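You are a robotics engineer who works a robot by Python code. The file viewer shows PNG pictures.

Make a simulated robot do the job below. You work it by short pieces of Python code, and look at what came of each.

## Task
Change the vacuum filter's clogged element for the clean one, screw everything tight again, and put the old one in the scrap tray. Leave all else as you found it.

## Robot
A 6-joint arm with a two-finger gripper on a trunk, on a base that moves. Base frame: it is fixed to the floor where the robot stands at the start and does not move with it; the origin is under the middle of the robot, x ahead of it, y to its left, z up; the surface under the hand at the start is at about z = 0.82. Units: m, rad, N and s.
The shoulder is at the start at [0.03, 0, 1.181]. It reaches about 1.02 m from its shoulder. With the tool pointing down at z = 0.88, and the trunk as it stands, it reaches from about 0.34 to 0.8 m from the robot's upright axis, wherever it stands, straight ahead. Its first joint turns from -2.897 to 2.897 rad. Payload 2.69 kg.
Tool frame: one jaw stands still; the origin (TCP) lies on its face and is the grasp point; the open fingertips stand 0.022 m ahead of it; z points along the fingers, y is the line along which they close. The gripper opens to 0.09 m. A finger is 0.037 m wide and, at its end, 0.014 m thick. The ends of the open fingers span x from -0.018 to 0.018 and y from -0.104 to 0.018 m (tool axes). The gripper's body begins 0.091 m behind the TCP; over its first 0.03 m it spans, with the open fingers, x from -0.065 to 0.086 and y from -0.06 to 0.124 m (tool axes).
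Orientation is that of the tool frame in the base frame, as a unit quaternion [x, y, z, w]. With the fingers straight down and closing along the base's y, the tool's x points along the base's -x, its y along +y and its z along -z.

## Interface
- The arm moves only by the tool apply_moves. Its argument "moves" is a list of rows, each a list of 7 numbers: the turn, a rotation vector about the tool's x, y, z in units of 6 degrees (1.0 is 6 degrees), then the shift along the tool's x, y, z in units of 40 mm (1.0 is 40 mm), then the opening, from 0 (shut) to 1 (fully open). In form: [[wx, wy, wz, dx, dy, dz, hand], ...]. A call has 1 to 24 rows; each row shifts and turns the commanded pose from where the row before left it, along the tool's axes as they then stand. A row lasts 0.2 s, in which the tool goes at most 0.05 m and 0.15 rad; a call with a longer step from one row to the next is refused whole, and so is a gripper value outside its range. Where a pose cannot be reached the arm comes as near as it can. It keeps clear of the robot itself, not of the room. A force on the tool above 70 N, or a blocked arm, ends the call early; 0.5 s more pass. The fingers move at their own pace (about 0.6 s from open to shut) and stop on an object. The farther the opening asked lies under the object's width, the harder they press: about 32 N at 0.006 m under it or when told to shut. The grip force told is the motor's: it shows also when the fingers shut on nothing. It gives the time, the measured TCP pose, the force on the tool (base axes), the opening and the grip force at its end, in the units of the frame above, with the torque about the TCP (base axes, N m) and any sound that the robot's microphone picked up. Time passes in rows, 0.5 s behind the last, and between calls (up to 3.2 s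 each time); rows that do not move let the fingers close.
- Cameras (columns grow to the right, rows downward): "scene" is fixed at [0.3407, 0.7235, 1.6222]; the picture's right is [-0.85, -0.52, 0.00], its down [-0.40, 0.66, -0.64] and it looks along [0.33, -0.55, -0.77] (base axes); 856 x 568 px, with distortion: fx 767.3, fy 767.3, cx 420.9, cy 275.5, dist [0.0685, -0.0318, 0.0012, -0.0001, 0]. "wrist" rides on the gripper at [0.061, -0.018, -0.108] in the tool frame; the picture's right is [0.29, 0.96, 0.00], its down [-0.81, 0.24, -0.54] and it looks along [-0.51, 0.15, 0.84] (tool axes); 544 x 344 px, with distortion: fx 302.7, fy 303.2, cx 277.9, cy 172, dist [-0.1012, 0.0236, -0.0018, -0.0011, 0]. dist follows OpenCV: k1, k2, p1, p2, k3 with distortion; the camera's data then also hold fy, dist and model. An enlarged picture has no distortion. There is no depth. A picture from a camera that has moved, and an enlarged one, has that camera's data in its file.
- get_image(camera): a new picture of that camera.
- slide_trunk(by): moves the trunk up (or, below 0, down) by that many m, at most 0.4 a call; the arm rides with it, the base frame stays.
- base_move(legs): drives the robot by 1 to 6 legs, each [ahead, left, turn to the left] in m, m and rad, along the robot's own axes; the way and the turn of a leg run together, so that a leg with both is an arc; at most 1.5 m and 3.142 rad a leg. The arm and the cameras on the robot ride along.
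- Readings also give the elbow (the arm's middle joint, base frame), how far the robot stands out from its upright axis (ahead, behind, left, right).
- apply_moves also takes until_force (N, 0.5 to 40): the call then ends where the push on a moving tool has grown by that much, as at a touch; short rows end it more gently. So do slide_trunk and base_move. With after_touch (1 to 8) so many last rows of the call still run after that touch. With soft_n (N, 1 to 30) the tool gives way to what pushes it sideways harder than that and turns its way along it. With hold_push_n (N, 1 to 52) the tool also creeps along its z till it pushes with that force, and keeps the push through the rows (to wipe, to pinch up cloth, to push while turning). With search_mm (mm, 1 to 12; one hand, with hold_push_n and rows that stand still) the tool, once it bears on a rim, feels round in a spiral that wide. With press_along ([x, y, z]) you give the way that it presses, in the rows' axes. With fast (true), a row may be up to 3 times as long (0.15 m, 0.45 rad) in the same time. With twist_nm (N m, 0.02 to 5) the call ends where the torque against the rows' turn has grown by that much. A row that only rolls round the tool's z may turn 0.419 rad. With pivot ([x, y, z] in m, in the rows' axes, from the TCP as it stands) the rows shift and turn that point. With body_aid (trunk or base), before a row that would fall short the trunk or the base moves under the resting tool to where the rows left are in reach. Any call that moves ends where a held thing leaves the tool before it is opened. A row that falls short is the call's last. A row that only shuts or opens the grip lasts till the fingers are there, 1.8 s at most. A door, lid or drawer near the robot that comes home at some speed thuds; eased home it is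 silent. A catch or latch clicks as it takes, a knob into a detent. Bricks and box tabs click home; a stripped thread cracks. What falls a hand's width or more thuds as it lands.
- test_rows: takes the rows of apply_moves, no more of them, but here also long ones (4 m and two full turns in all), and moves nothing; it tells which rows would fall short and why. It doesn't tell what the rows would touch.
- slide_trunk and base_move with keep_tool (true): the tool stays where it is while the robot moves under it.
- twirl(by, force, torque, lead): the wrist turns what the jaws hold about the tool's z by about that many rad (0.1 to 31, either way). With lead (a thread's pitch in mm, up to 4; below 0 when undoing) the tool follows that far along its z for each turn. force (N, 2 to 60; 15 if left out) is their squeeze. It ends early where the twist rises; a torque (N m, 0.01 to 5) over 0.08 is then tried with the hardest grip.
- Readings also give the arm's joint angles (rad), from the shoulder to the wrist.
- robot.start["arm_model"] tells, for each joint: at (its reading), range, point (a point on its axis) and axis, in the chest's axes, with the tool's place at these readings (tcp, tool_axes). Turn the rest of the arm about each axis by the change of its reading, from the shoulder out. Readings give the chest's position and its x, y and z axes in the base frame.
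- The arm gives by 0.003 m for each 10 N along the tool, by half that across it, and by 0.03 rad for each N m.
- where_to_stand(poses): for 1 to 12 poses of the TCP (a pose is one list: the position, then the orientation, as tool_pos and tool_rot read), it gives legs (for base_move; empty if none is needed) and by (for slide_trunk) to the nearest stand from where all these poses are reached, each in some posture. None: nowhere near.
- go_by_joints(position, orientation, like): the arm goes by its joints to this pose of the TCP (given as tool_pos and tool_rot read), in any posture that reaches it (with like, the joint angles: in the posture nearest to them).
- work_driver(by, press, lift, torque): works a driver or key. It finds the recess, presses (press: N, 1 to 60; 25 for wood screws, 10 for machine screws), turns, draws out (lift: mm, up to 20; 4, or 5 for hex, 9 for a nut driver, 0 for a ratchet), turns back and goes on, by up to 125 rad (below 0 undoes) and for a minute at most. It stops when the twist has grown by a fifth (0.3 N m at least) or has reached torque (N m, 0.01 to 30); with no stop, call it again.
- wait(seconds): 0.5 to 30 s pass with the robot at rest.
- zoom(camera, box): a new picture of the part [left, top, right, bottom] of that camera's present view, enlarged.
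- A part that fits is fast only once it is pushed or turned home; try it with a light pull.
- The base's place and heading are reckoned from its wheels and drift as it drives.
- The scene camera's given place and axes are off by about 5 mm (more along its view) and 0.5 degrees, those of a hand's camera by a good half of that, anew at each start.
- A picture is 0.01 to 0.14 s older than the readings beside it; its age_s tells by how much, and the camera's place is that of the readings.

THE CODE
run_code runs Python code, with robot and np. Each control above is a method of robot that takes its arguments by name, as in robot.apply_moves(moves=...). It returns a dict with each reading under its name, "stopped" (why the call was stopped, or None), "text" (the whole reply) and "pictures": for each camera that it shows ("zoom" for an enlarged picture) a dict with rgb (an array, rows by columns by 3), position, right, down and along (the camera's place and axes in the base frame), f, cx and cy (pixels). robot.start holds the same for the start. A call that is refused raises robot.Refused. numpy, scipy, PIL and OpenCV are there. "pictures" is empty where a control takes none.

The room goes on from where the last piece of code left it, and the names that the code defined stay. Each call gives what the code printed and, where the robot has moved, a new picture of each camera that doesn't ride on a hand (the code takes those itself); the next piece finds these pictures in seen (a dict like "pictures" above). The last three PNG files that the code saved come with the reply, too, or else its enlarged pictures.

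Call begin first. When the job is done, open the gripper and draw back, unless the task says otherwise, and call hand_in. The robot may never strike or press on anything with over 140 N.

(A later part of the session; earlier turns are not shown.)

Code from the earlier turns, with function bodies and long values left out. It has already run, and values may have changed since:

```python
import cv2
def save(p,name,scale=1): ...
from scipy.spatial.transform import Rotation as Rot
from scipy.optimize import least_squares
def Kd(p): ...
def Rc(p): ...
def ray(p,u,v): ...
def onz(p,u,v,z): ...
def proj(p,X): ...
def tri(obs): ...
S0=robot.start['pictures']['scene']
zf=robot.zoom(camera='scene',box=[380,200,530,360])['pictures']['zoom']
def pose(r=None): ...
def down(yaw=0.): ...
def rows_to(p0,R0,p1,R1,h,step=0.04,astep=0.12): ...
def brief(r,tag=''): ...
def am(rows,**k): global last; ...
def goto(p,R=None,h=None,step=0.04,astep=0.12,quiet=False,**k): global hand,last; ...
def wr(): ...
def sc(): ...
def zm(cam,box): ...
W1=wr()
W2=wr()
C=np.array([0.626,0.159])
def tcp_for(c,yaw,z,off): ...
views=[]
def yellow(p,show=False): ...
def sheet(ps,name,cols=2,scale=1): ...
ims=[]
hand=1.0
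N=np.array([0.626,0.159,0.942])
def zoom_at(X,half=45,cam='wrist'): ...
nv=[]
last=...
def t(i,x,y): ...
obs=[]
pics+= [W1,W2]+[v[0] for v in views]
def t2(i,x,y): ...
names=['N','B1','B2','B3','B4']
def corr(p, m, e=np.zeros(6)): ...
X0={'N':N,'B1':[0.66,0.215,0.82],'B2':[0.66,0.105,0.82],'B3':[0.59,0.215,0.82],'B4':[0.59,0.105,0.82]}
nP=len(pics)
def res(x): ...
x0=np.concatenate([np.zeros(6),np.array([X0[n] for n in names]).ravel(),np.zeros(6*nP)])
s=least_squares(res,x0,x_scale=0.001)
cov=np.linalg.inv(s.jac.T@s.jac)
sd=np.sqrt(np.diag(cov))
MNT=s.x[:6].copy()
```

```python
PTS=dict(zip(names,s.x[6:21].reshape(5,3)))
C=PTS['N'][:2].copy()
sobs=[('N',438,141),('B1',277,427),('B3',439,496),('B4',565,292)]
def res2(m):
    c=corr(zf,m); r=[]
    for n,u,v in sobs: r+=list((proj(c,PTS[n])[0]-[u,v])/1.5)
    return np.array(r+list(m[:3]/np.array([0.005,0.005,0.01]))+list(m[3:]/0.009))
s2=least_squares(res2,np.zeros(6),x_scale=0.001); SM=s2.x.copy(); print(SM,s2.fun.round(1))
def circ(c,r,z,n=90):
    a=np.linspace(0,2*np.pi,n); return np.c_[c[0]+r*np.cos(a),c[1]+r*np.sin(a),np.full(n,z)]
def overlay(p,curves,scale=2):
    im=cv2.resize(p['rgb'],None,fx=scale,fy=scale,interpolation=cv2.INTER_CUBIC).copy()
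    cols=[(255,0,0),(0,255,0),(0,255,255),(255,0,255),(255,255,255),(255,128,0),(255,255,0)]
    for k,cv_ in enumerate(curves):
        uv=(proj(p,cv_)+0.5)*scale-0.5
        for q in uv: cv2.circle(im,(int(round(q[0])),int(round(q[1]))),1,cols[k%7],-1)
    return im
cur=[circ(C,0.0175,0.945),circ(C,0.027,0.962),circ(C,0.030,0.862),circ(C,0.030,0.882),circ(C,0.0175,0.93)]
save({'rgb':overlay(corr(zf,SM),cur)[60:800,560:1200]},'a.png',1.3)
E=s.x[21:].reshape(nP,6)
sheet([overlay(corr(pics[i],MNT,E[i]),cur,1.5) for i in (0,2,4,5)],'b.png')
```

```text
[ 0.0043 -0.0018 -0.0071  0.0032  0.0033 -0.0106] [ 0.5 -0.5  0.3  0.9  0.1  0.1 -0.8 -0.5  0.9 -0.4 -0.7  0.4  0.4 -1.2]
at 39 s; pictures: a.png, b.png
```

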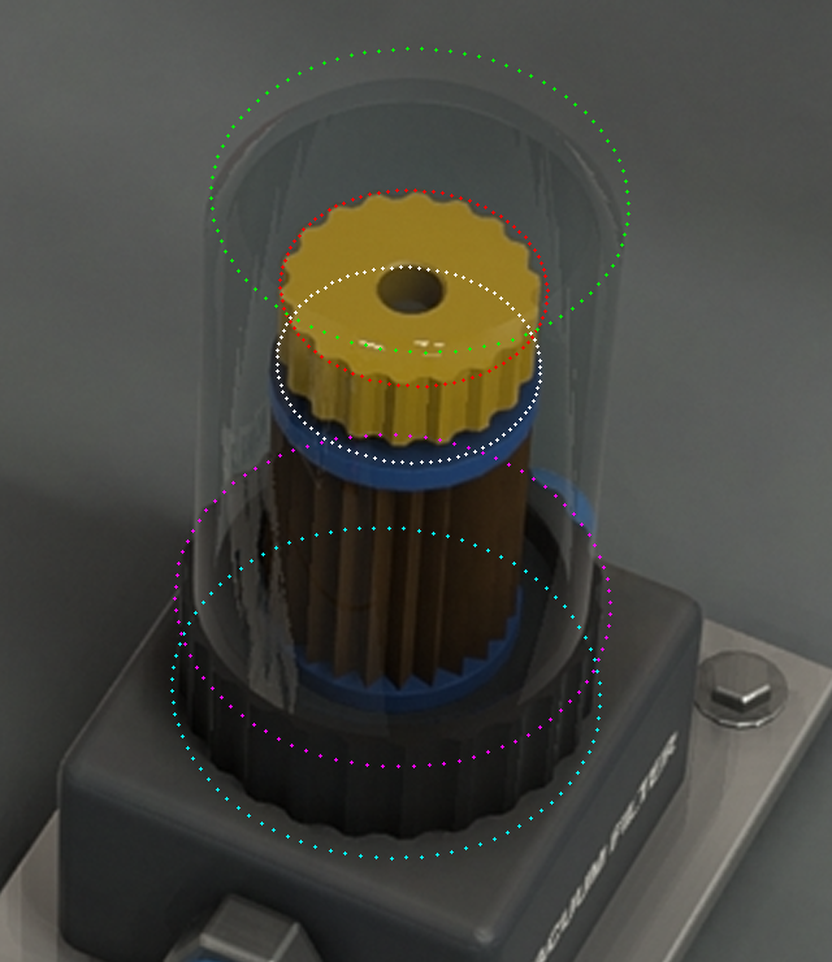

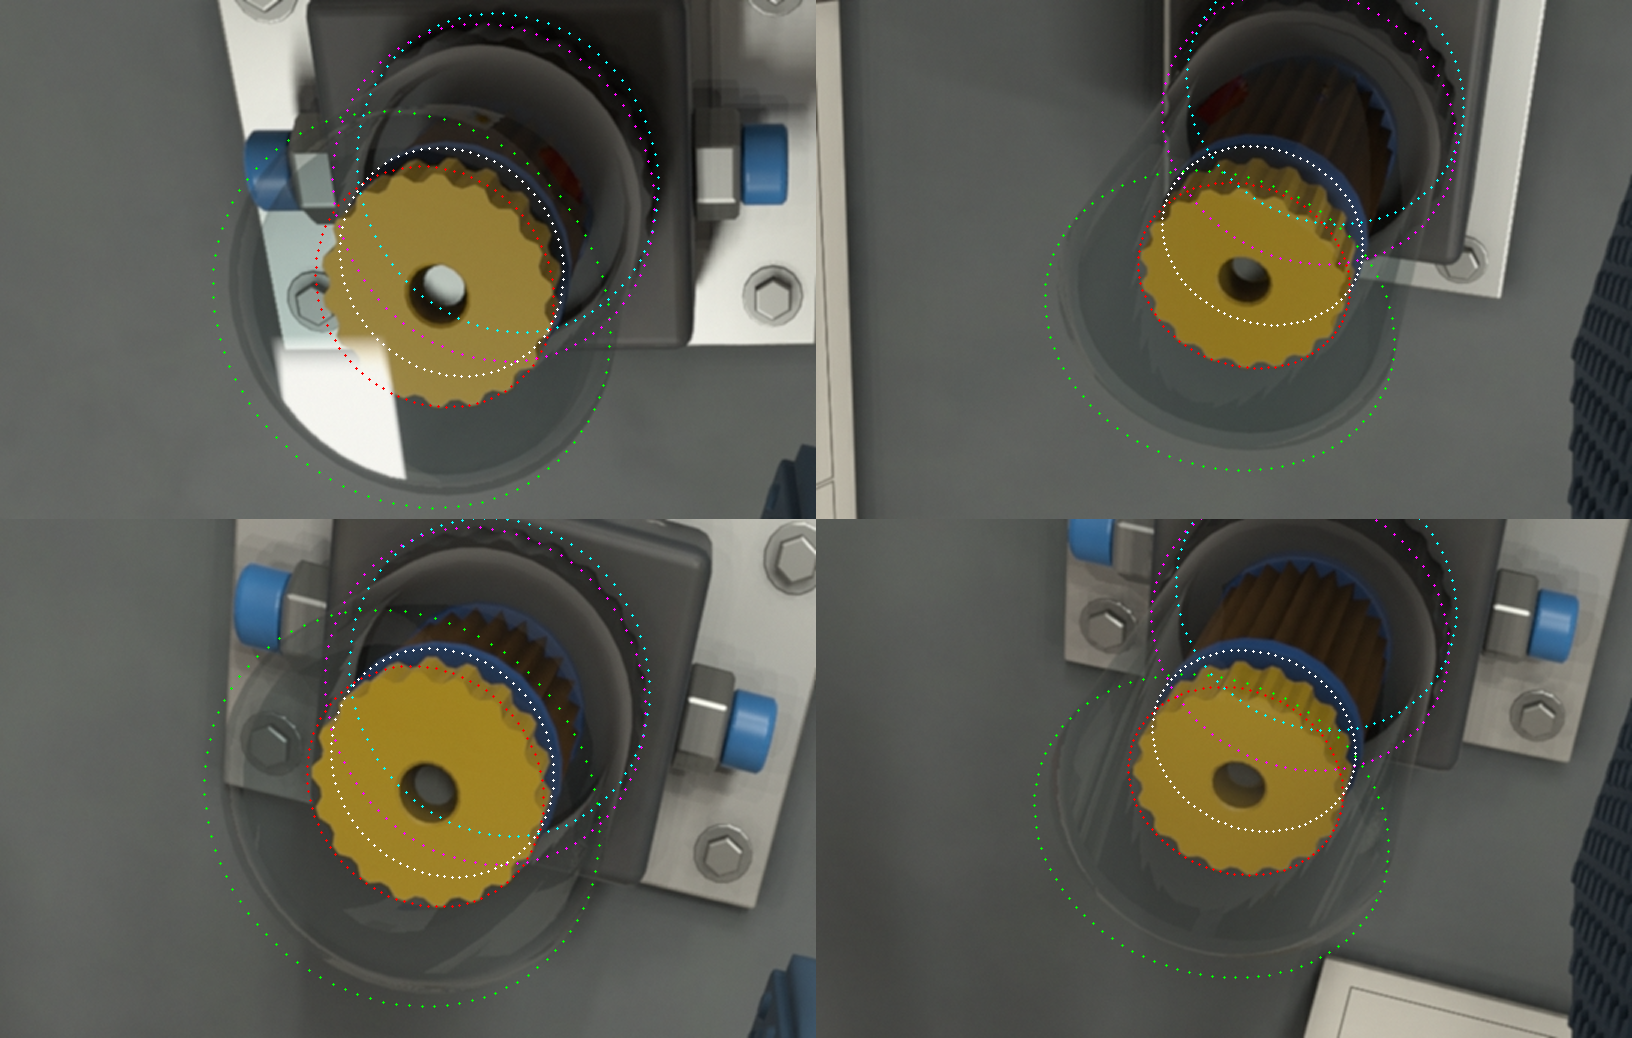

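```python
RB=0.027
yaw=0.6
goto(tcp_for(C,yaw,1.02,(0,-RB-0.006)),down(yaw),h=1.0)
goto(tcp_for(C,yaw,0.995,(0,-RB-0.006)),down(yaw),h=0.9)
goto(tcp_for(C,yaw,0.93,(0,-RB-0.006)),down(yaw),step=0.01,until_force=4)
print(last['text'])
save(wr(),'a.png',2)
save(zm('scene',[340,110,580,370]),'b.png')
```

```text
p [0.6062 0.1872 1.0199] yaw 0.603 z [-0.0039 -0.0075 -1.    ] F [-0.1, -0.1, 0.0] T [-0.02, -0.02, 0.0] op 0.0896 g 0.0 stop: None
 p [0.6054 0.1836 0.9948] yaw 0.603 z [-0.0031  0.0032 -1.    ] F [0.6, -0.2, 0.1] T [0.0, -0.03, -0.02] op 0.0804 g 0.0 stop: None
 p [0.6047 0.1876 0.9302] yaw 0.601 z [ 0.0063 -0.0001 -1.    ] F [0.3, 0.0, -0.2] T [-0.01, 0.0, -0.03] op 0.0804 g 0.0 stop: None
clock: 46.9
tool_pos: [0.6047, 0.1876, 0.9302]
tool_rot: [-0.296, 0.955, -0.001, 0.003]
contact_force: [0.3, 0.0, -0.2]
ft_torque: [-0.01, 0.0, -0.03]
opening: 0.0804
grasp_force: 0.0
joint angles: [-0.316, 0.822, 0.0, 1.607, -0.003, 0.703, -0.284]
elbow: [0.3403, 0.1002, 1.429]
joints allow a turn about the tool's z of: [3.316, -2.618]
trunk travel left (down, up): [-0.25, 0.29]
robot x, y, heading: [0.0019, -0.0009, -0.001]
stands out: [0.675, 0.27, 0.333, 0.27]
chest position: [0.0045, -0.0, 1.1813]
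chest axes: [[1.0, 0.0, -0.0035], [0.0, 1.0, -0.001], [0.0035, 0.001, 1.0]]
at 47 s; pictures: scene, a.png, b.png
```

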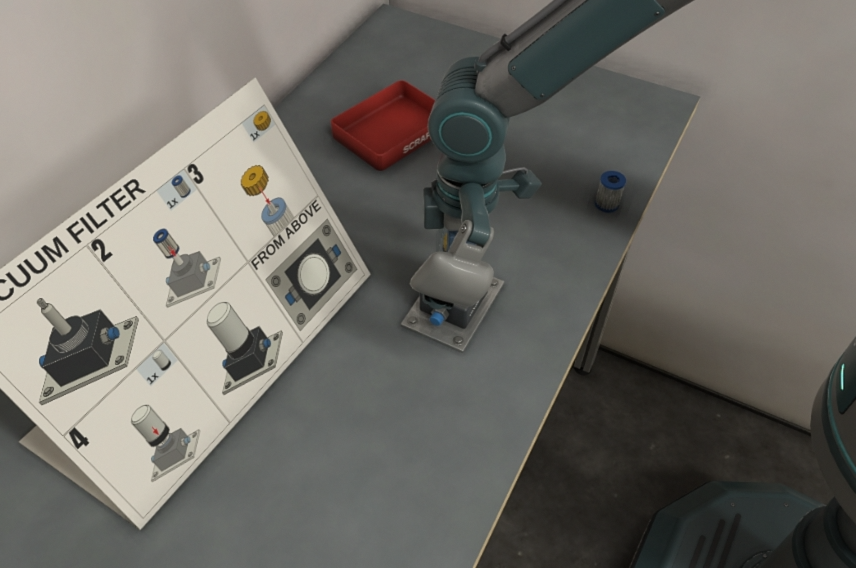

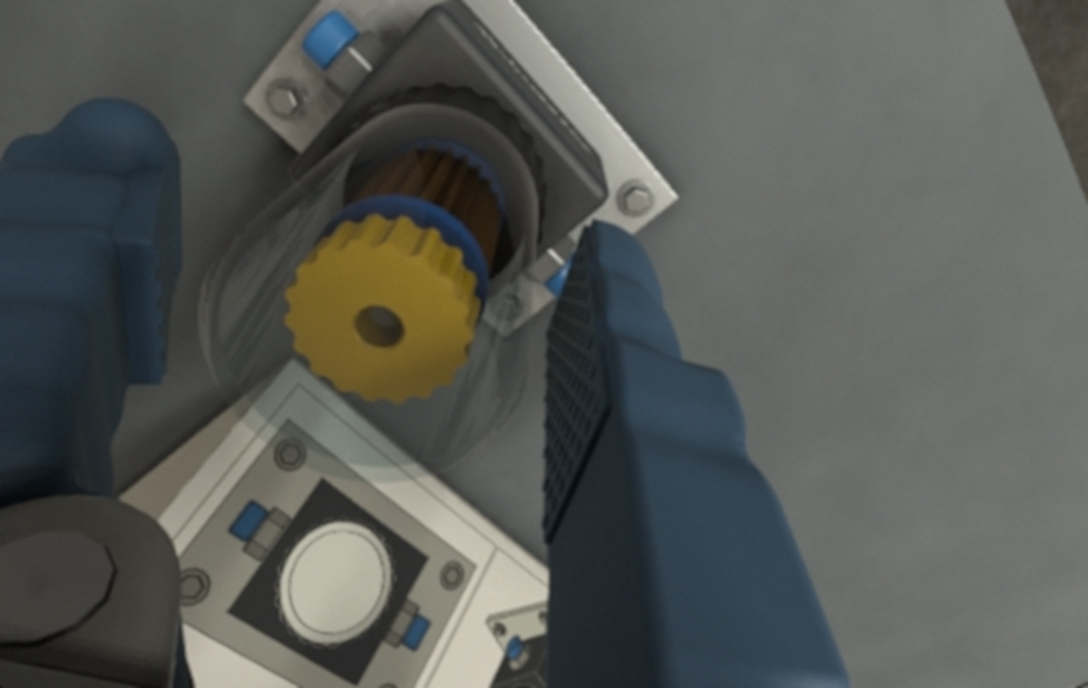

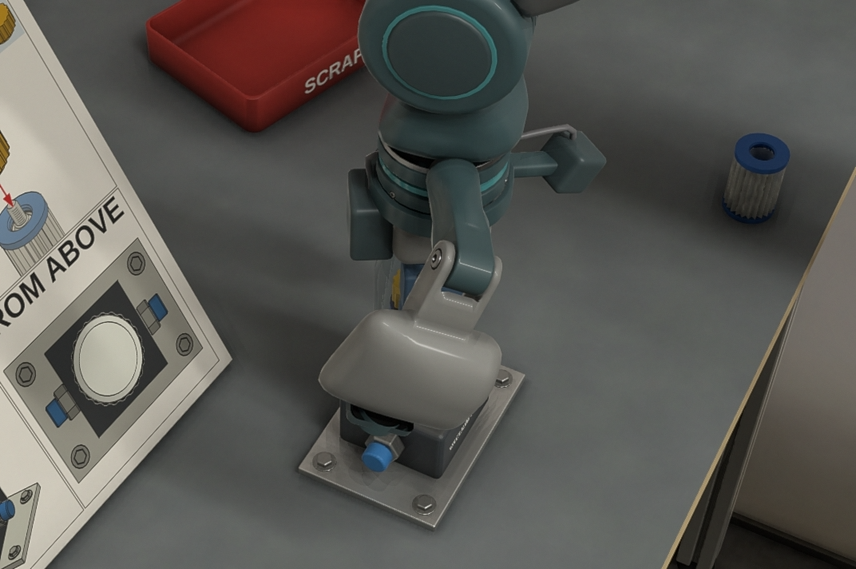

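```python
r=robot.test_rows(moves=[[0,0,0,0,0,0,0.9]]); print(r)
for i in range(3):
    r=robot.wait(seconds=0.5); brief(r)
for i in range(3):
    r=am([[0,0,0,0,0,0,0.9]]); brief(r)
Wb=corr(wr(),MNT)
print('nut seen at',onz(Wb,379/2-.25,326/2-.25,0.945))
def intool(X,r=None):
    p,R=pose(r); return R.inv().apply(np.array(X)-p)
print(intool(PTS['N']))
```

```text
{'stopped': None, 'text': 'every row is in reach', 'every row is in reach': '', 'pictures': {}}
 p [0.6049 0.1878 0.93  ] yaw 0.601 z [ 0.0063 -0.0001 -1.    ] F [-1.1, -0.1, -0.5] T [0.04, 0.01, 0.02] op 0.0804 g 0.0 stop: None
 p [0.6049 0.1877 0.9301] yaw 0.601 z [ 0.0063 -0.0001 -1.    ] F [-0.2, -0.2, 0.7] T [-0.04, 0.04, 0.0] op 0.0804 g 0.1 stop: None
 p [0.6049 0.1877 0.9301] yaw 0.601 z [ 0.0063 -0.0001 -1.    ] F [0.1, 0.0, -0.3] T [0.02, 0.03, -0.01] op 0.0804 g 0.0 stop: None
 p [0.6049 0.1877 0.9301] yaw 0.601 z [ 0.0063 -0.0001 -1.    ] F [-0.5, 0.4, 0.2] T [-0.03, 0.03, 0.01] op 0.0804 g 0.0 stop: None
 p [0.6049 0.1878 0.9301] yaw 0.601 z [ 0.0063 -0.0001 -1.    ] F [0.9, -0.3, -0.3] T [0.01, 0.02, -0.02] op 0.0804 g 0.1 stop: None
 p [0.6049 0.1877 0.9301] yaw 0.601 z [ 0.0063 -0.0001 -1.    ] F [0.3, 0.4, 0.1] T [-0.01, -0.03, 0.01] op 0.0804 g 0.0 stop: None
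nut seen at [0.6245 0.1593 0.945 ]
[ 0.0006 -0.0353 -0.0146]
at 49 s; pictures: scene
```

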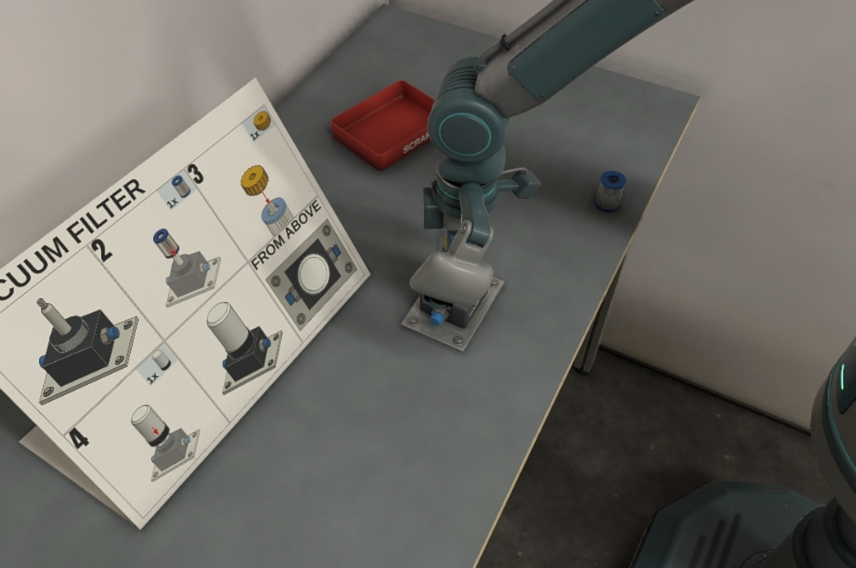

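```python
def rel(d=(0,0,0),w=(0,0,0),n=1,h=None,still=0,quiet=False,**k):
    global hand
    if h is not None: hand=h
    row=[float(x) for x in list(np.array(w)/n/np.radians(6))+list(np.array(d)/n/0.04)+[hand]]
    r=am([row]*n+[[0,0,0,0,0,0,hand]]*still,**k)
    if not quiet: tb()
    return r
def ft(r=None):
    r=r or last; p,R=pose(r)
    return R.inv().apply(r['contact_force']),R.inv().apply(r['ft_torque'])
def tb(tag=''):
    p,R=pose(); M=R.as_matrix(); F,T=ft()
    print(tag,'p',p,'yaw %.3f'%np.arctan2(-M[0,1],M[1,1]),'tilt',M[:2,2].round(3),'ax',(intool([C[0],C[1],p[2]])[:2]*1000).round(1),'Ft',F.round(1),'Tt',T.round(2),'op',last['opening'],'g',last['grasp_force'],last['stopped'] or '', {k:v for k,v in last.items() if 'sound' in k or 'hear' in k} or '')
r=rel(d=(0,-0.012,0),w=(0,0,0),n=12,until_force=2.0)
print(r['text'])
r=rel(n=4); print(r['text'])
```

```text
p [0.6094 0.1818 0.9299] yaw 0.601 tilt [ 0.006 -0.   ] ax [  1.1 -27.9] Ft [-0.1  0.5 -0.3] Tt [-0.    0.04 -0.  ] op 0.0804 g 0.0 stopped in row 9: the force on the tool changed by as much as was asked; the commanded pose now lies on the row's line, as far along as the tool got 
clock: 51.7
tool_pos: [0.6094, 0.1818, 0.9299]
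tool_rot: [-0.296, 0.955, -0.001, 0.003]
contact_force: [-0.2, 0.5, 0.3]
ft_torque: [-0.02, 0.03, 0.0]
opening: 0.0804
grasp_force: 0.0
joint angles: [-0.304, 0.826, 0.0, 1.597, -0.003, 0.709, -0.297]
elbow: [0.3395, 0.0953, 1.4278]
joints allow a turn about the tool's z of: [3.316, -2.618]
trunk travel left (down, up): [-0.25, 0.29]
robot x, y, heading: [0.0019, -0.0009, -0.001]
stands out: [0.679, 0.27, 0.328, 0.27]
chest position: [0.0045, -0.0, 1.1813]
chest axes: [[1.0, -0.0001, -0.0036], [0.0001, 1.0, -0.001], [0.0036, 0.001, 1.0]]
stopped in row 9: the force on the tool changed by as much as was asked; the commanded pose now lies on the row's line, as far along as the tool got
 p [0.6093 0.1819 0.93  ] yaw 0.601 tilt [ 0.006 -0.   ] ax [  1.1 -28. ] Ft [-0.7 -0.5  0.2] Tt [-0.02  0.02  0.01] op 0.0804 g 0.0  
clock: 52.5
tool_pos: [0.6093, 0.1819, 0.93]
tool_rot: [-0.296, 0.955, -0.001, 0.003]
contact_force: [0.9, 0.0, -0.2]
mean force: [-0.12, 0.29, 0.02]
ft_torque: [0.0, 0.03, -0.01]
opening: 0.0804
grasp_force: 0.0
joint angles: [-0.304, 0.826, 0.0, 1.597, -0.003, 0.709, -0.295]
elbow: [0.3395, 0.0953, 1.4278]
joints allow a turn about the tool's z of: [3.316, -2.618]
trunk travel left (down, up): [-0.25, 0.29]
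robot x, y, heading: [0.0019, -0.0009, -0.001]
stands out: [0.679, 0.27, 0.328, 0.27]
chest position: [0.0045, -0.0, 1.1813]
chest axes: [[1.0, 0.0, -0.0036], [0.0, 1.0, -0.001], [0.0036, 0.001, 1.0]]
at 53 s; pictures: scene
```

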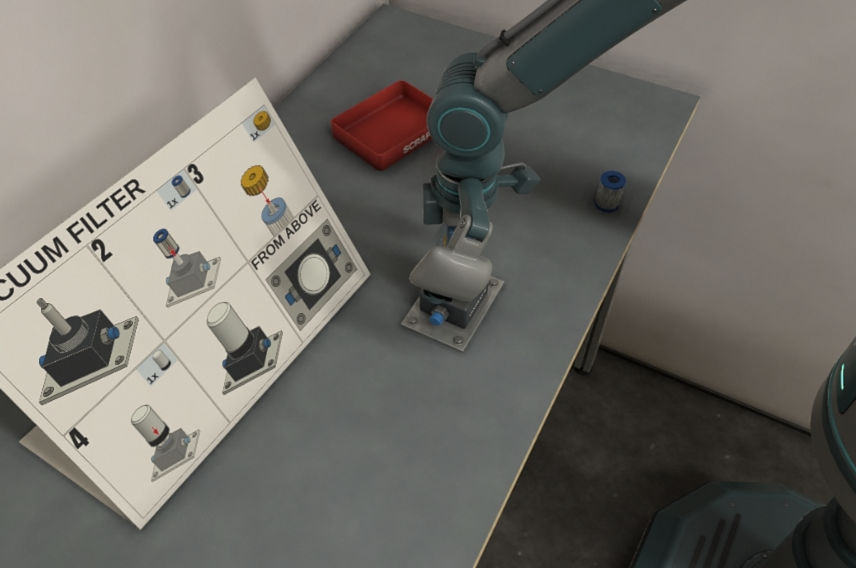

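```python
def ft(r=None):
    r=r or last; p,R=pose(r)
    return R.inv().apply(r.get('mean force',r['contact_force'])),R.inv().apply(r['ft_torque'])
rel(d=(0.0008,-0.0005,0),n=1,h=0.68,still=3)
rel(n=4,h=0.62)
rel(n=4,h=0.58)
rel(n=4,h=0.5)
save(wr(),'a.png',2)
```

```text
p [0.6091 0.1814 0.9303] yaw 0.601 tilt [0.006 0.002] ax [  0.6 -27.7] Ft [-1.6  2.  -1.4] Tt [-0.08 -0.03 -0.01] op 0.0617 g 0.0  
 p [0.6095 0.1811 0.931 ] yaw 0.603 tilt [0.004 0.001] ax [  0.8 -27.2] Ft [-1.8  1.2 -1.1] Tt [-0.04 -0.03  0.01] op 0.0601 g 19.1  
 p [0.6095 0.181  0.931 ] yaw 0.603 tilt [0.003 0.003] ax [  0.8 -27.1] Ft [-2.6  0.8 -1.3] Tt [-0.02 -0.03  0.02] op 0.0595 g 30.2  
 p [0.6095 0.181  0.931 ] yaw 0.603 tilt [0.003 0.003] ax [  0.8 -27.1] Ft [-2.8  1.5 -1. ] Tt [-0.01 -0.03  0.01] op 0.0595 g 30.2
at 57 s; pictures: scene, a.png
```

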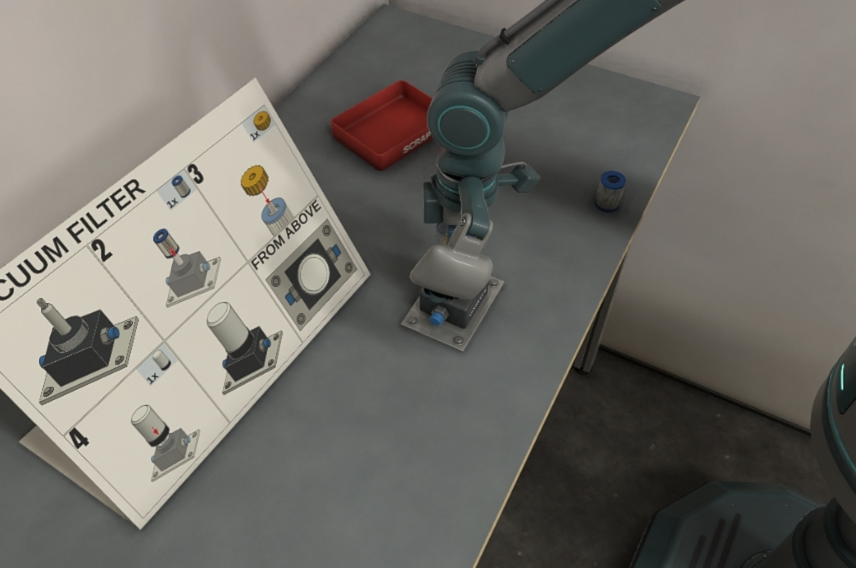

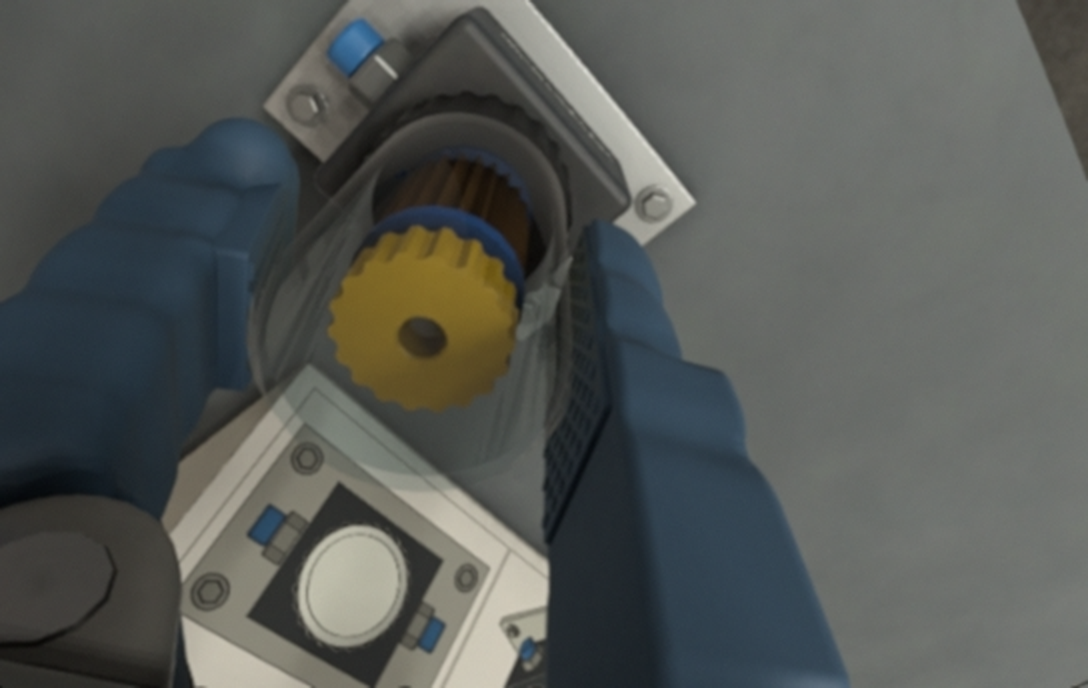

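```python
PV=[0.0005,-0.0272,0]
def tax(pv):
    F,T=ft(); return T-np.cross(pv,F)
def turn(a,pv,dz=0,d=(0,0),n=None,still=3,astep=0.1,quiet=False,**k):
    n=n or int(max(1,np.ceil(abs(a)/astep)))
    r=rel(d=(d[0],d[1],dz),w=(0,0,a),n=n,still=still,pivot=[float(x) for x in pv],quiet=True,**k)
    if not quiet: tb('Tax %.2f'%tax(pv)[2])
    return r
ims=[zm('wrist',[150,20,330,134])]
hand=0.45
for i in range(5):
    turn(-0.05,PV,n=2,twist_nm=2.0)
    ims.append(zm('wrist',[150,20,330,134]))
    if last['stopped']: break
print(last['text'])
sheet(ims,'a.png',3,0.9)
```

```text
Tax 0.33 p [0.608  0.1794 0.931 ] yaw 0.645 tilt [0.003 0.005] ax [ -0.3 -26.7] Ft [-3.9  1.3 -1. ] Tt [-0.02  0.03  0.22] op 0.0595 g 30.9  
Tax 0.40 p [0.6082 0.1792 0.9315] yaw 0.690 tilt [0.003 0.003] ax [  1.  -26.4] Ft [-4.1 -1.5 -1.1] Tt [-0.05  0.01  0.29] op 0.0595 g 31.3  
Tax 0.33 p [0.607  0.1782 0.9314] yaw 0.741 tilt [0.002 0.005] ax [  0.8 -26.4] Ft [-3.8  0.1 -0.1] Tt [ 0.02 -0.09  0.23] op 0.0595 g 31.0  
Tax 0.29 p [0.6058 0.1782 0.9303] yaw 0.793 tilt [0.002 0.005] ax [  1.3 -27.2] Ft [-4.4 -0.   0.1] Tt [ 0.02 -0.04  0.17] op 0.0595 g 30.4  
Tax 0.23 p [0.6041 0.176  0.9304] yaw 0.843 tilt [0.    0.004] ax [ -0.1 -26.9] Ft [-4.1 -0.6 -0.1] Tt [ 0.02 -0.06  0.12] op 0.0595 g 30.5  
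clock: 62.4
tool_pos: [0.6041, 0.176, 0.9304]
tool_rot: [-0.409, 0.912, 0.002, 0.001]
contact_force: [3.0, 3.3, -0.2]
mean force: [3.19, 2.69, 0.13]
ft_torque: [0.03, -0.05, -0.12]
opening: 0.0595
grasp_force: 30.5
joint angles: [-0.295, 0.813, 0.0, 1.621, 0.007, 0.698, -0.555]
elbow: [0.3374, 0.0949, 1.4303]
joints allow a turn about the tool's z of: [3.491, -2.443]
trunk travel left (down, up): [-0.25, 0.29]
robot x, y, heading: [0.0019, -0.0009, -0.001]
stands out: [0.673, 0.27, 0.315, 0.27]
chest position: [0.0043, 0.0013, 1.1809]
chest axes: [[1.0, 0.0, -0.004], [0.0, 1.0, -0.0014], [0.004, 0.0014, 1.0]]
at 62 s; pictures: scene, a.png
```

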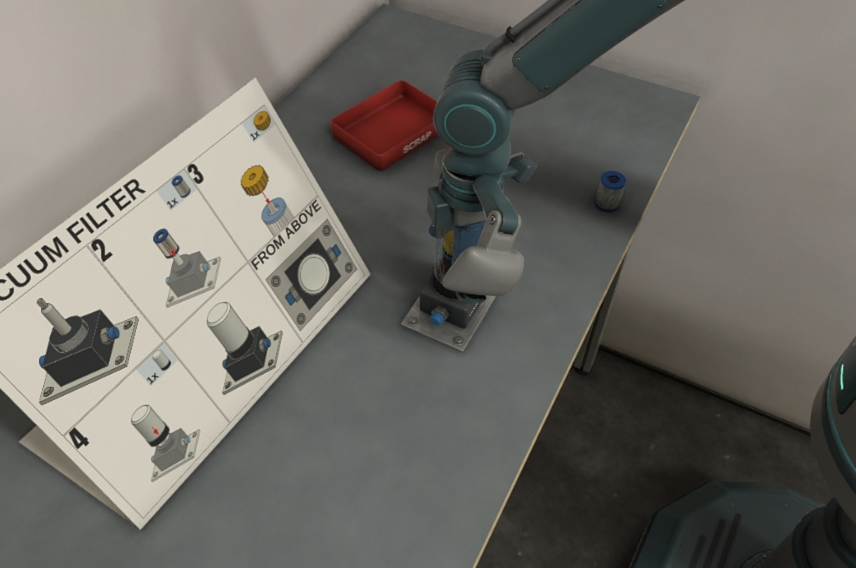

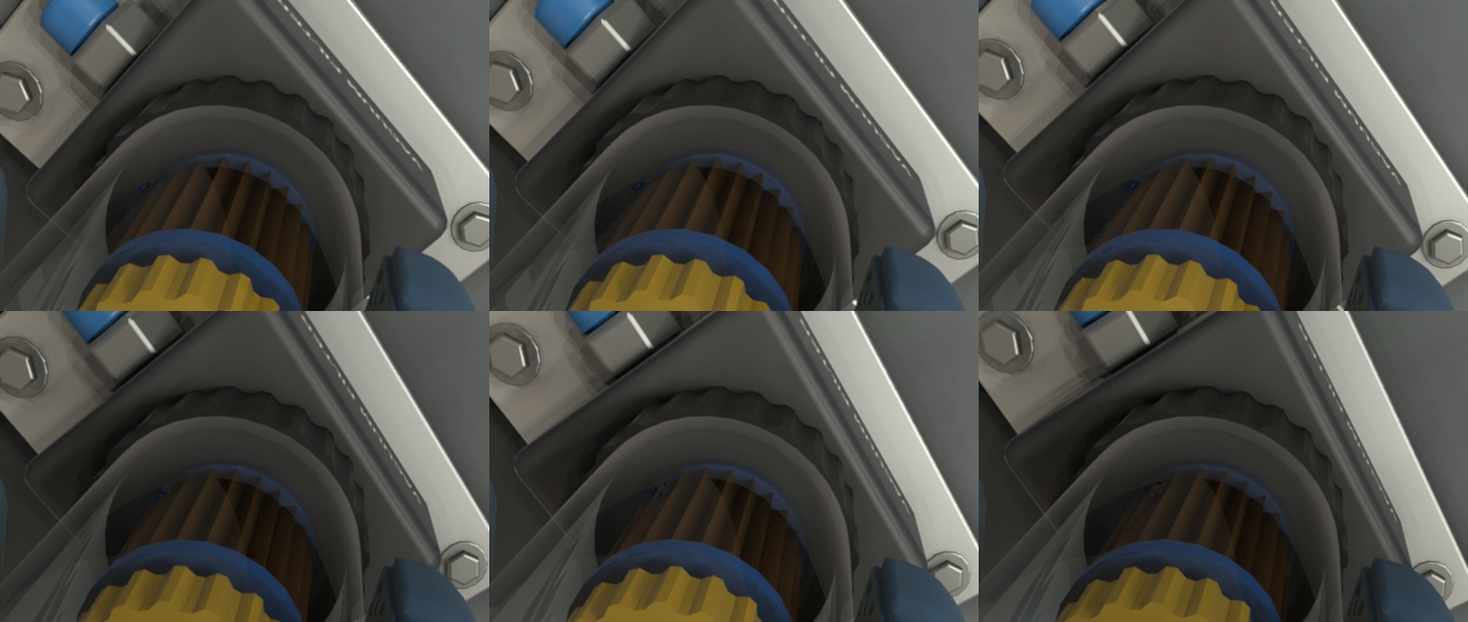

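```python
def getyaw():
    M=pose()[1].as_matrix(); y=np.arctan2(-M[0,1],M[1,1])
    return y if y>-2.6 else y+2*np.pi
bowl_turn=0.243
log=[]
def stroke(total,pv,lead,step=0.35,fz=0.0,gain=0.6,twist=1.0,verbose=True,fmax=15):
    # total<0 undoes; follows the lead and gives way to forces between steps
    done=0; n=int(np.ceil(abs(total)/step)); a=total/n
    for i in range(n):
        F,T=ft()
        d=np.clip(gain*F[:2]*0.00015,-0.001,0.001); dz=np.clip(gain*(F[2]-fz)*0.0003,-0.001,0.001)
        y0=getyaw()
        turn(a,pv,dz=lead*a/(2*np.pi)+dz,d=d,astep=0.12,twist_nm=twist,quiet=not verbose)
        done+=y0-getyaw()
        log.append((getyaw(),pose()[0].copy(),ft()[0],tax(pv),dz,last['clock']))
        if last['stopped'] or np.linalg.norm(ft()[0])>fmax: break
    return done
dn=stroke(-2.1,PV,0.002); bowl_turn-=dn; print(bowl_turn)
save(wr(),'a.png',2)
```

```text
Tax -0.06 p [0.5991 0.1694 0.9302] yaw 1.143 tilt [0.003 0.007] ax [ -0.3 -27.5] Ft [-2.5 -2.  -0.9] Tt [-0.2  -0.17 -0.13] op 0.0595 g 30.4  
Tax -0.02 p [0.5979 0.1606 0.9305] yaw 1.450 tilt [-0.001  0.004] ax [ -0.8 -26.5] Ft [-1.3 -1.7 -1.3] Tt [-0.18 -0.25 -0.06] op 0.0595 g 30.8  
Tax 0.10 p [0.5984 0.1541 0.9312] yaw 1.748 tilt [-0.003  0.005] ax [  0.5 -26.2] Ft [ 0.4 -3.7 -2.6] Tt [-1.52 -0.33  0.11] op 0.0594 g 30.6  
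Tax -0.09 p [0.6007 0.1452 0.9314] yaw 2.048 tilt [-0.006  0.001] ax [ -0.7 -26.9] Ft [ 0.9 -4.3  0.8] Tt [ 0.23 -0.13 -0.06] op 0.0594 g 31.1  
Tax -0.04 p [0.6056 0.1383 0.931 ] yaw 2.347 tilt [-0.003 -0.001] ax [ -1.1 -27.3] Ft [ 1.4 -2.4  1.2] Tt [-0.67 -0.13  0.  ] op 0.0594 g 30.3  
Tax -0.01 p [0.6125 0.1356 0.9313] yaw 2.646 tilt [-0.005 -0.003] ax [ -0.4 -25.5] Ft [ 0.  -1.9  1.2] Tt [-0.23 -0.09 -0.01] op 0.0594 g 30.1  
Tax 0.01 p [0.6195 0.1315 0.9308] yaw 2.949 tilt [-0.004 -0.004] ax [ -0.4 -27.1] Ft [-1.2 -1.8  2.1] Tt [-0.17 -0.17 -0.02] op 0.0594 g 30.0  
2.34907299513649
at 72 s; pictures: scene, a.png
```

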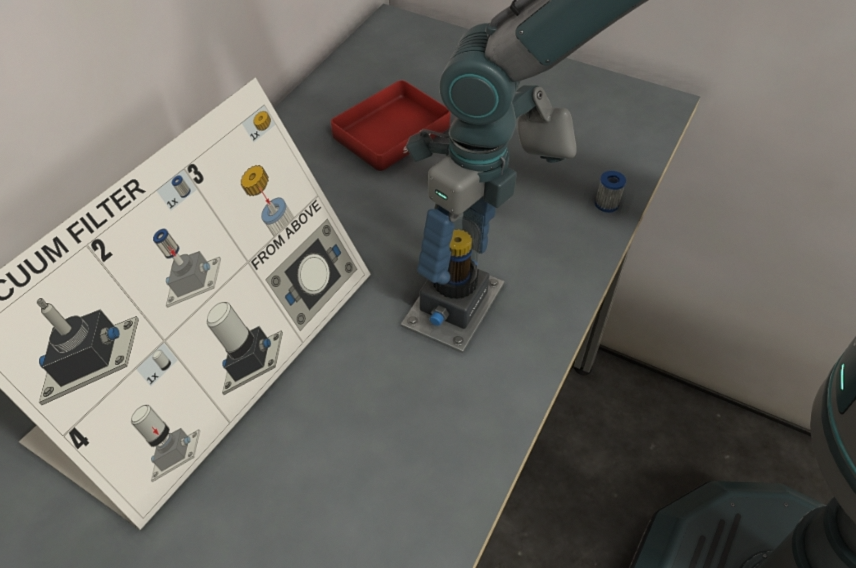

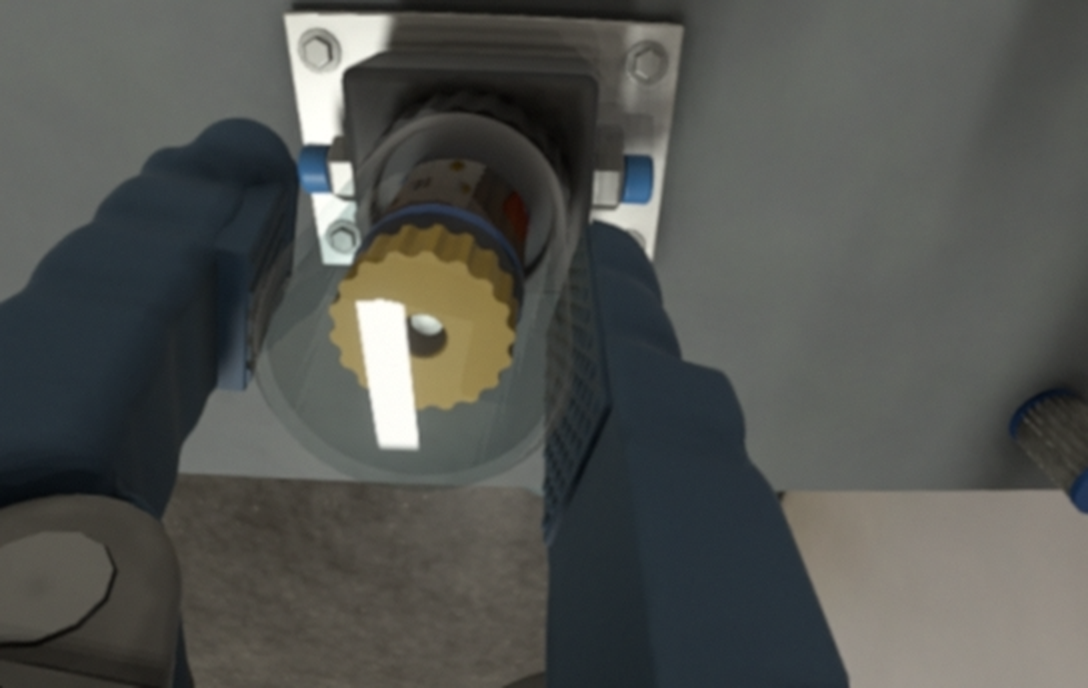

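```python
def level(gain=1.0,quiet=True,pv=(0,0,0)):
    p,R=pose(); rv=(R.inv()*down(getyaw())).as_rotvec()*gain
    rel(w=(rv[0],rv[1],0),quiet=quiet,pivot=[float(x) for x in pv])
def axis_in_tool(c=None):
    c=C if c is None else c
    p,R=pose(); return intool([c[0],c[1],p[2]])[:2]
def swing_back(to_yaw,pv,h_open,clear=0.004,verbose=True):
    rel(n=2,h=h_open,quiet=True)
    rel(d=(0,clear,0),n=1,quiet=not verbose)
    pv2=[pv[0],pv[1]-clear,0]
    a=getyaw()-to_yaw
    tl=[];ax=[]
    for i in range(3):
        turn(a/3,pv2,astep=0.3,still=0,quiet=not verbose)
        if last['stopped']: return False
        tl.append(pose()[1].as_matrix()[:2,2]); p=pose()[0]
        ax.append((p+pose()[1].apply(pv2))[:2]-C)
    return np.array(tl),np.array(ax)
tl,ax=swing_back(0.2,[0,-0.0271,0],0.78)
print(tl,ax*1000)
```

```text
p [0.6197 0.1283 0.9323] yaw 2.953 tilt [ 0.002 -0.   ] ax [ -1.1 -30.2] Ft [0.1 0.5 0. ] Tt [-0.   -0.01 -0.  ] op 0.0703 g 0.1  
Traceback (most recent call last):
  File "code17", line 15, in swing_back
    turn(a/3,pv2,astep=0.3,still=0,quiet=not verbose)
    ~~~~^^^^^^^^^^^^^^^^^^^^^^^^^^^^^^^^^^^^^^^^^^^^^
  File "code15", line 7, in turn
    r=rel(d=(d[0],d[1],dz),w=(0,0,a),n=n,still=still,pivot=[float(x) for x in pv],quiet=True,**k)
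  File "code13", line 6, in rel
    r=am([row]*n+[[0,0,0,0,0,0,hand]]*still,**k)
  File "code4", line 24, in am
    last=robot.apply_moves(moves=rows,**k); return last
Refused: row 1 steps farther than a row can; nothing moved
at 73 s; pictures: scene
```

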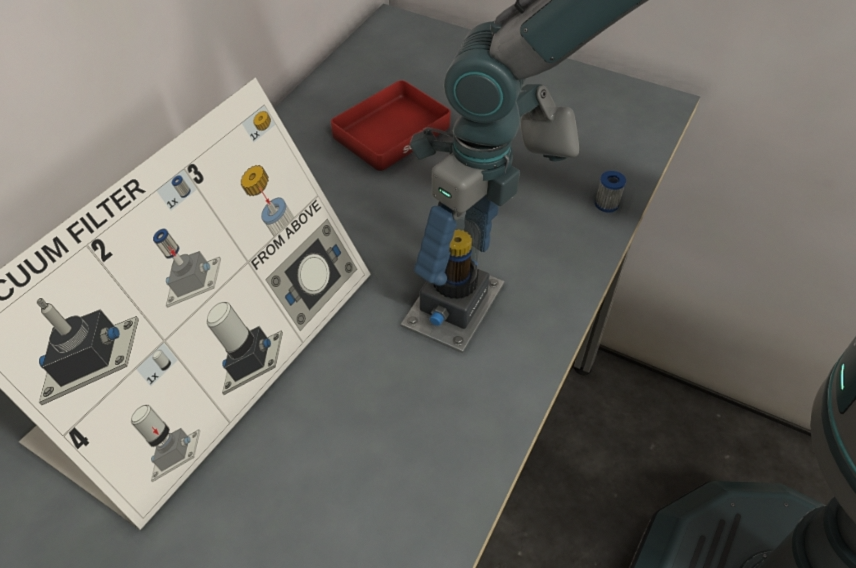

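```python
def swing(to_yaw,pv2,verbose=True,k=4):
    a=getyaw()-to_yaw
    tl=[];ax=[]
    for i in range(k):
        turn(a/k,pv2,astep=0.14,still=0,quiet=not verbose)
        if last['stopped']: raise RuntimeError(last['stopped'])
        tl.append(pose()[1].as_matrix()[:2,2]); p=pose()[0]
        ax.append((p+pose()[1].apply(pv2))[:2]-C)
    return np.array(tl),np.array(ax)
rel(n=1,h=0.82,quiet=True)
tl,ax=swing(0.2,[0,-0.0311,0])
print(tl,ax*1000)
```

```text
Tax 0.01 p [0.6017 0.1389 0.9322] yaw 2.262 tilt [ 0.006 -0.001] ax [ -0.5 -29.7] Ft [ 0.3 -0.9 -1.2] Tt [-0.01 -0.02  0.02] op 0.0734 g 0.1  
Tax -0.01 p [0.5955 0.1586 0.9331] yaw 1.571 tilt [ 0.003 -0.003] ax [  0.4 -28.8] Ft [0.2 0.2 0.1] Tt [-0.02 -0.   -0.  ] op 0.0734 g 0.1  
Tax 0.01 p [0.6013 0.179  0.9313] yaw 0.883 tilt [ 0.007 -0.001] ax [  1.5 -30.9] Ft [-0.1 -0.   0.2] Tt [-0.01 -0.01  0.01] op 0.0734 g 0.1  
Tax -0.00 p [0.6189 0.1886 0.9332] yaw 0.192 tilt [0. 0.] ax [  0.5 -30.9] Ft [-0.6 -0.3  0.2] Tt [ 0.    0.04 -0.02] op 0.0734 g 0.1  
[[ 0.0063 -0.0007]
 [ 0.0028 -0.0028]
 [ 0.0071 -0.0011]
 [ 0.      0.    ]] [[ 1.408   0.5062]
 [ 2.3404  0.3884]
 [ 1.0604  1.0345]
 [ 0.5864 -0.138 ]]
at 80 s; pictures: scene
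```

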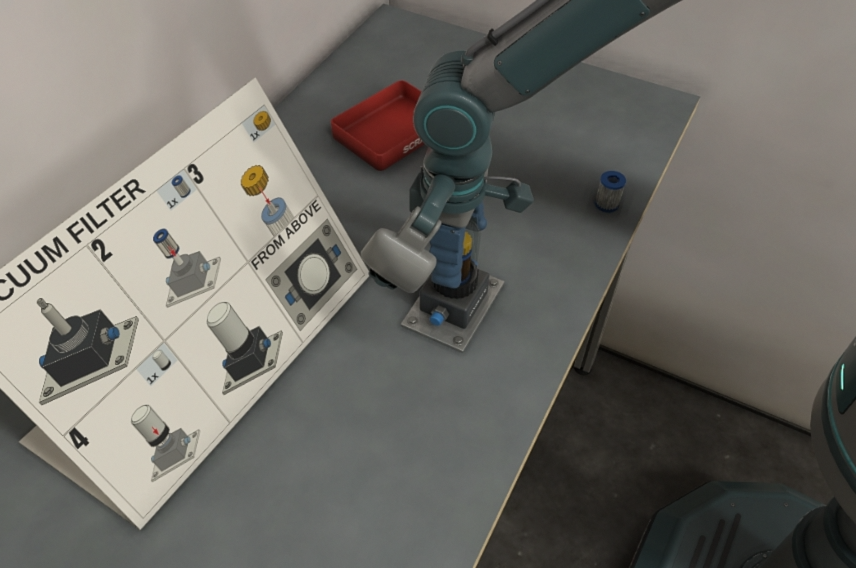

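```python
def fix(tl,ax,pv2,dz=0):
    p,R=pose(); t=tl.mean(0); a=ax.mean(0)
    # turn that takes the tool's z (t,-1) to (0,0,-1)
    wb=np.cross([t[0],t[1],-1.],[0,0,-1.]); wt=R.inv().apply(wb); dt=R.inv().apply([-a[0],-a[1],0])
    rel(d=(dt[0],dt[1],dz),w=(wt[0],wt[1],0),pivot=[float(x) for x in pv2],quiet=True)
def pulltest(dist=0.003,f=3.0):
    z0=pose()[0][2]; F0=ft()[0][2]
    rel(d=(0,0,-dist),n=6,until_force=f,quiet=True)
    st=last['stopped']; rel(n=3,quiet=True)
    print('pull: rose %.1f mm, Fz %.1f -> %.1f'%((pose()[0][2]-z0)*1000,F0,ft()[0][2]), 'HELD' if st else 'no stop')
    return st is None and ft()[0][2]<2.5
PVB=[0,-0.0271,0]
fix(tl,ax,[0,-0.0311,0])
rel(d=(0,-0.004,0),n=2,h=0.70,still=2)
rel(n=4,h=0.5)
dn=stroke(-2.8,PVB,0.002,step=0.47); bowl_turn-=dn; print(bowl_turn)
free=pulltest()
```

```text
p [0.6184 0.1852 0.9305] yaw 0.194 tilt [-0.002 -0.002] ax [ -0.5 -27.6] Ft [-0.1 -0.   0.4] Tt [ 0.04 -0.    0.  ] op 0.0634 g 0.1  
 p [0.6182 0.185  0.9326] yaw 0.194 tilt [-0.002 -0.   ] ax [ -0.8 -27.5] Ft [-0.5 -2.  -0.4] Tt [-0.08  0.01  0.02] op 0.0589 g 31.9  
Tax -0.01 p [0.6073 0.1793 0.9329] yaw 0.660 tilt [-0.003  0.001] ax [ -0.5 -27.1] Ft [-1.  -2.3 -0.9] Tt [-0.04 -0.03 -0.04] op 0.0589 g 32.0  
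Tax 0.01 p [0.6009 0.1677 0.9329] yaw 1.127 tilt [0. 0.] ax [ -1.5 -25.2] Ft [-1.  -3.2 -0.1] Tt [-0.04 -0.01 -0.02] op 0.0589 g 31.8  
Tax -0.01 p [0.5986 0.1564 0.9317] yaw 1.592 tilt [ 0. -0.] ax [ -1.3 -25.7] Ft [-0.6 -2.6 -1.6] Tt [ 0.02 -0.01 -0.03] op 0.0589 g 32.0  
Tax 0.03 p [0.6006 0.1461 0.9321] yaw 2.055 tilt [-0.004 -0.002] ax [  0.3 -26.6] Ft [ 0.2 -4.4 -2.3] Tt [-1.36 -0.03  0.04] op 0.0584 g 31.5  
Tax 0.01 p [0.6096 0.1351 0.9323] yaw 2.524 tilt [-0.003 -0.003] ax [ -1.4 -27.3] Ft [ 2.6 -3.7  1.1] Tt [-0.75 -0.26  0.08] op 0.0587 g 32.0  
Tax 0.08 p [0.621  0.1319 0.9323] yaw 2.991 tilt [-0.004 -0.004] ax [ -0.7 -26.5] Ft [ 0.8 -4.4 -1.4] Tt [-0.12  0.12  0.1 ] op 0.0587 g 32.2  
5.146144532270622
pull: rose 0.0 mm, Fz -1.4 -> -1.0 HELD
at 93 s; pictures: scene
```

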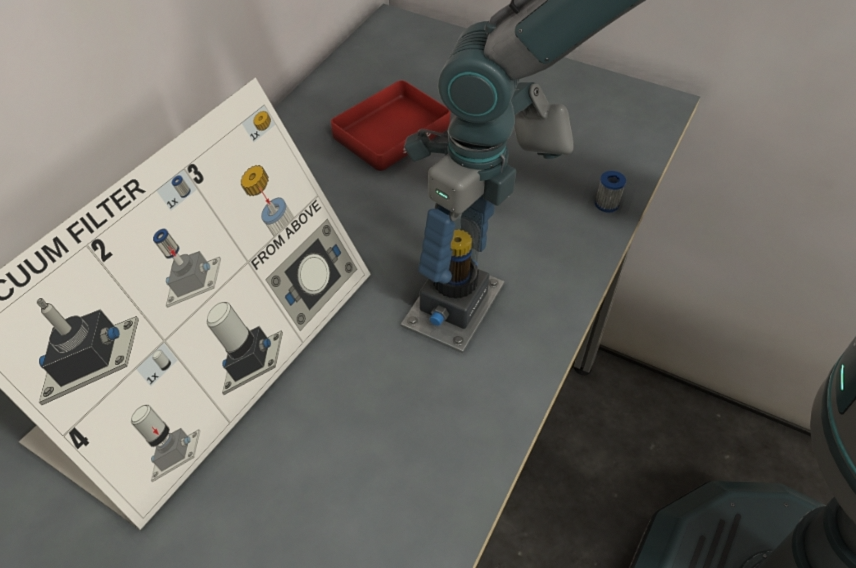

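```python
print(last['text'])
rel(n=2,h=0.82,quiet=True); rel(d=(0,0.004,0))
tl,ax=swing(2.2,[0,-0.0311,0],k=1)
z1=zm('scene',[380,200,530,360])
a=np.hstack([zf['rgb'][200:400,320:560],z1['rgb'][200:400,320:560]])
a=(255*(a/255.)**0.55).astype(np.uint8)
save({'rgb':a},'a.png',3)
```

```text
clock: 92.6
tool_pos: [0.621, 0.1318, 0.9323]
tool_rot: [0.997, -0.075, -0.002, 0.002]
contact_force: [3.5, 7.5, 1.0]
mean force: [2.5, 3.96, 0.97]
ft_torque: [-1.32, 0.44, -0.03]
opening: 0.0587
grasp_force: 31.6
joint angles: [-0.22, 0.822, 0.0, 1.595, -0.005, 0.723, -2.77]
elbow: [0.3472, 0.0709, 1.4254]
joints allow a turn about the tool's z of: [5.76, -0.175]
trunk travel left (down, up): [-0.25, 0.29]
robot x, y, heading: [0.0019, -0.0009, -0.001]
stands out: [0.71, 0.27, 0.27, 0.27]
chest position: [0.0043, 0.0021, 1.1808]
chest axes: [[1.0, 0.0002, -0.0038], [-0.0002, 1.0, -0.0014], [0.0038, 0.0014, 1.0]]
 p [0.6208 0.1271 0.9327] yaw 2.993 tilt [-0.002  0.004] ax [ -1.2 -31.3] Ft [-0.4 -0.1 -0.1] Tt [-0.03  0.02 -0.02] op 0.0734 g 0.0  
Tax -0.00 p [0.6007 0.14   0.9344] yaw 2.195 tilt [0.    0.009] ax [ -1.  -29.8] Ft [-0.2  0.2 -0.1] Tt [ 0.    0.01 -0.01] op 0.0734 g 0.0
at 97 s; pictures: scene, a.png
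```

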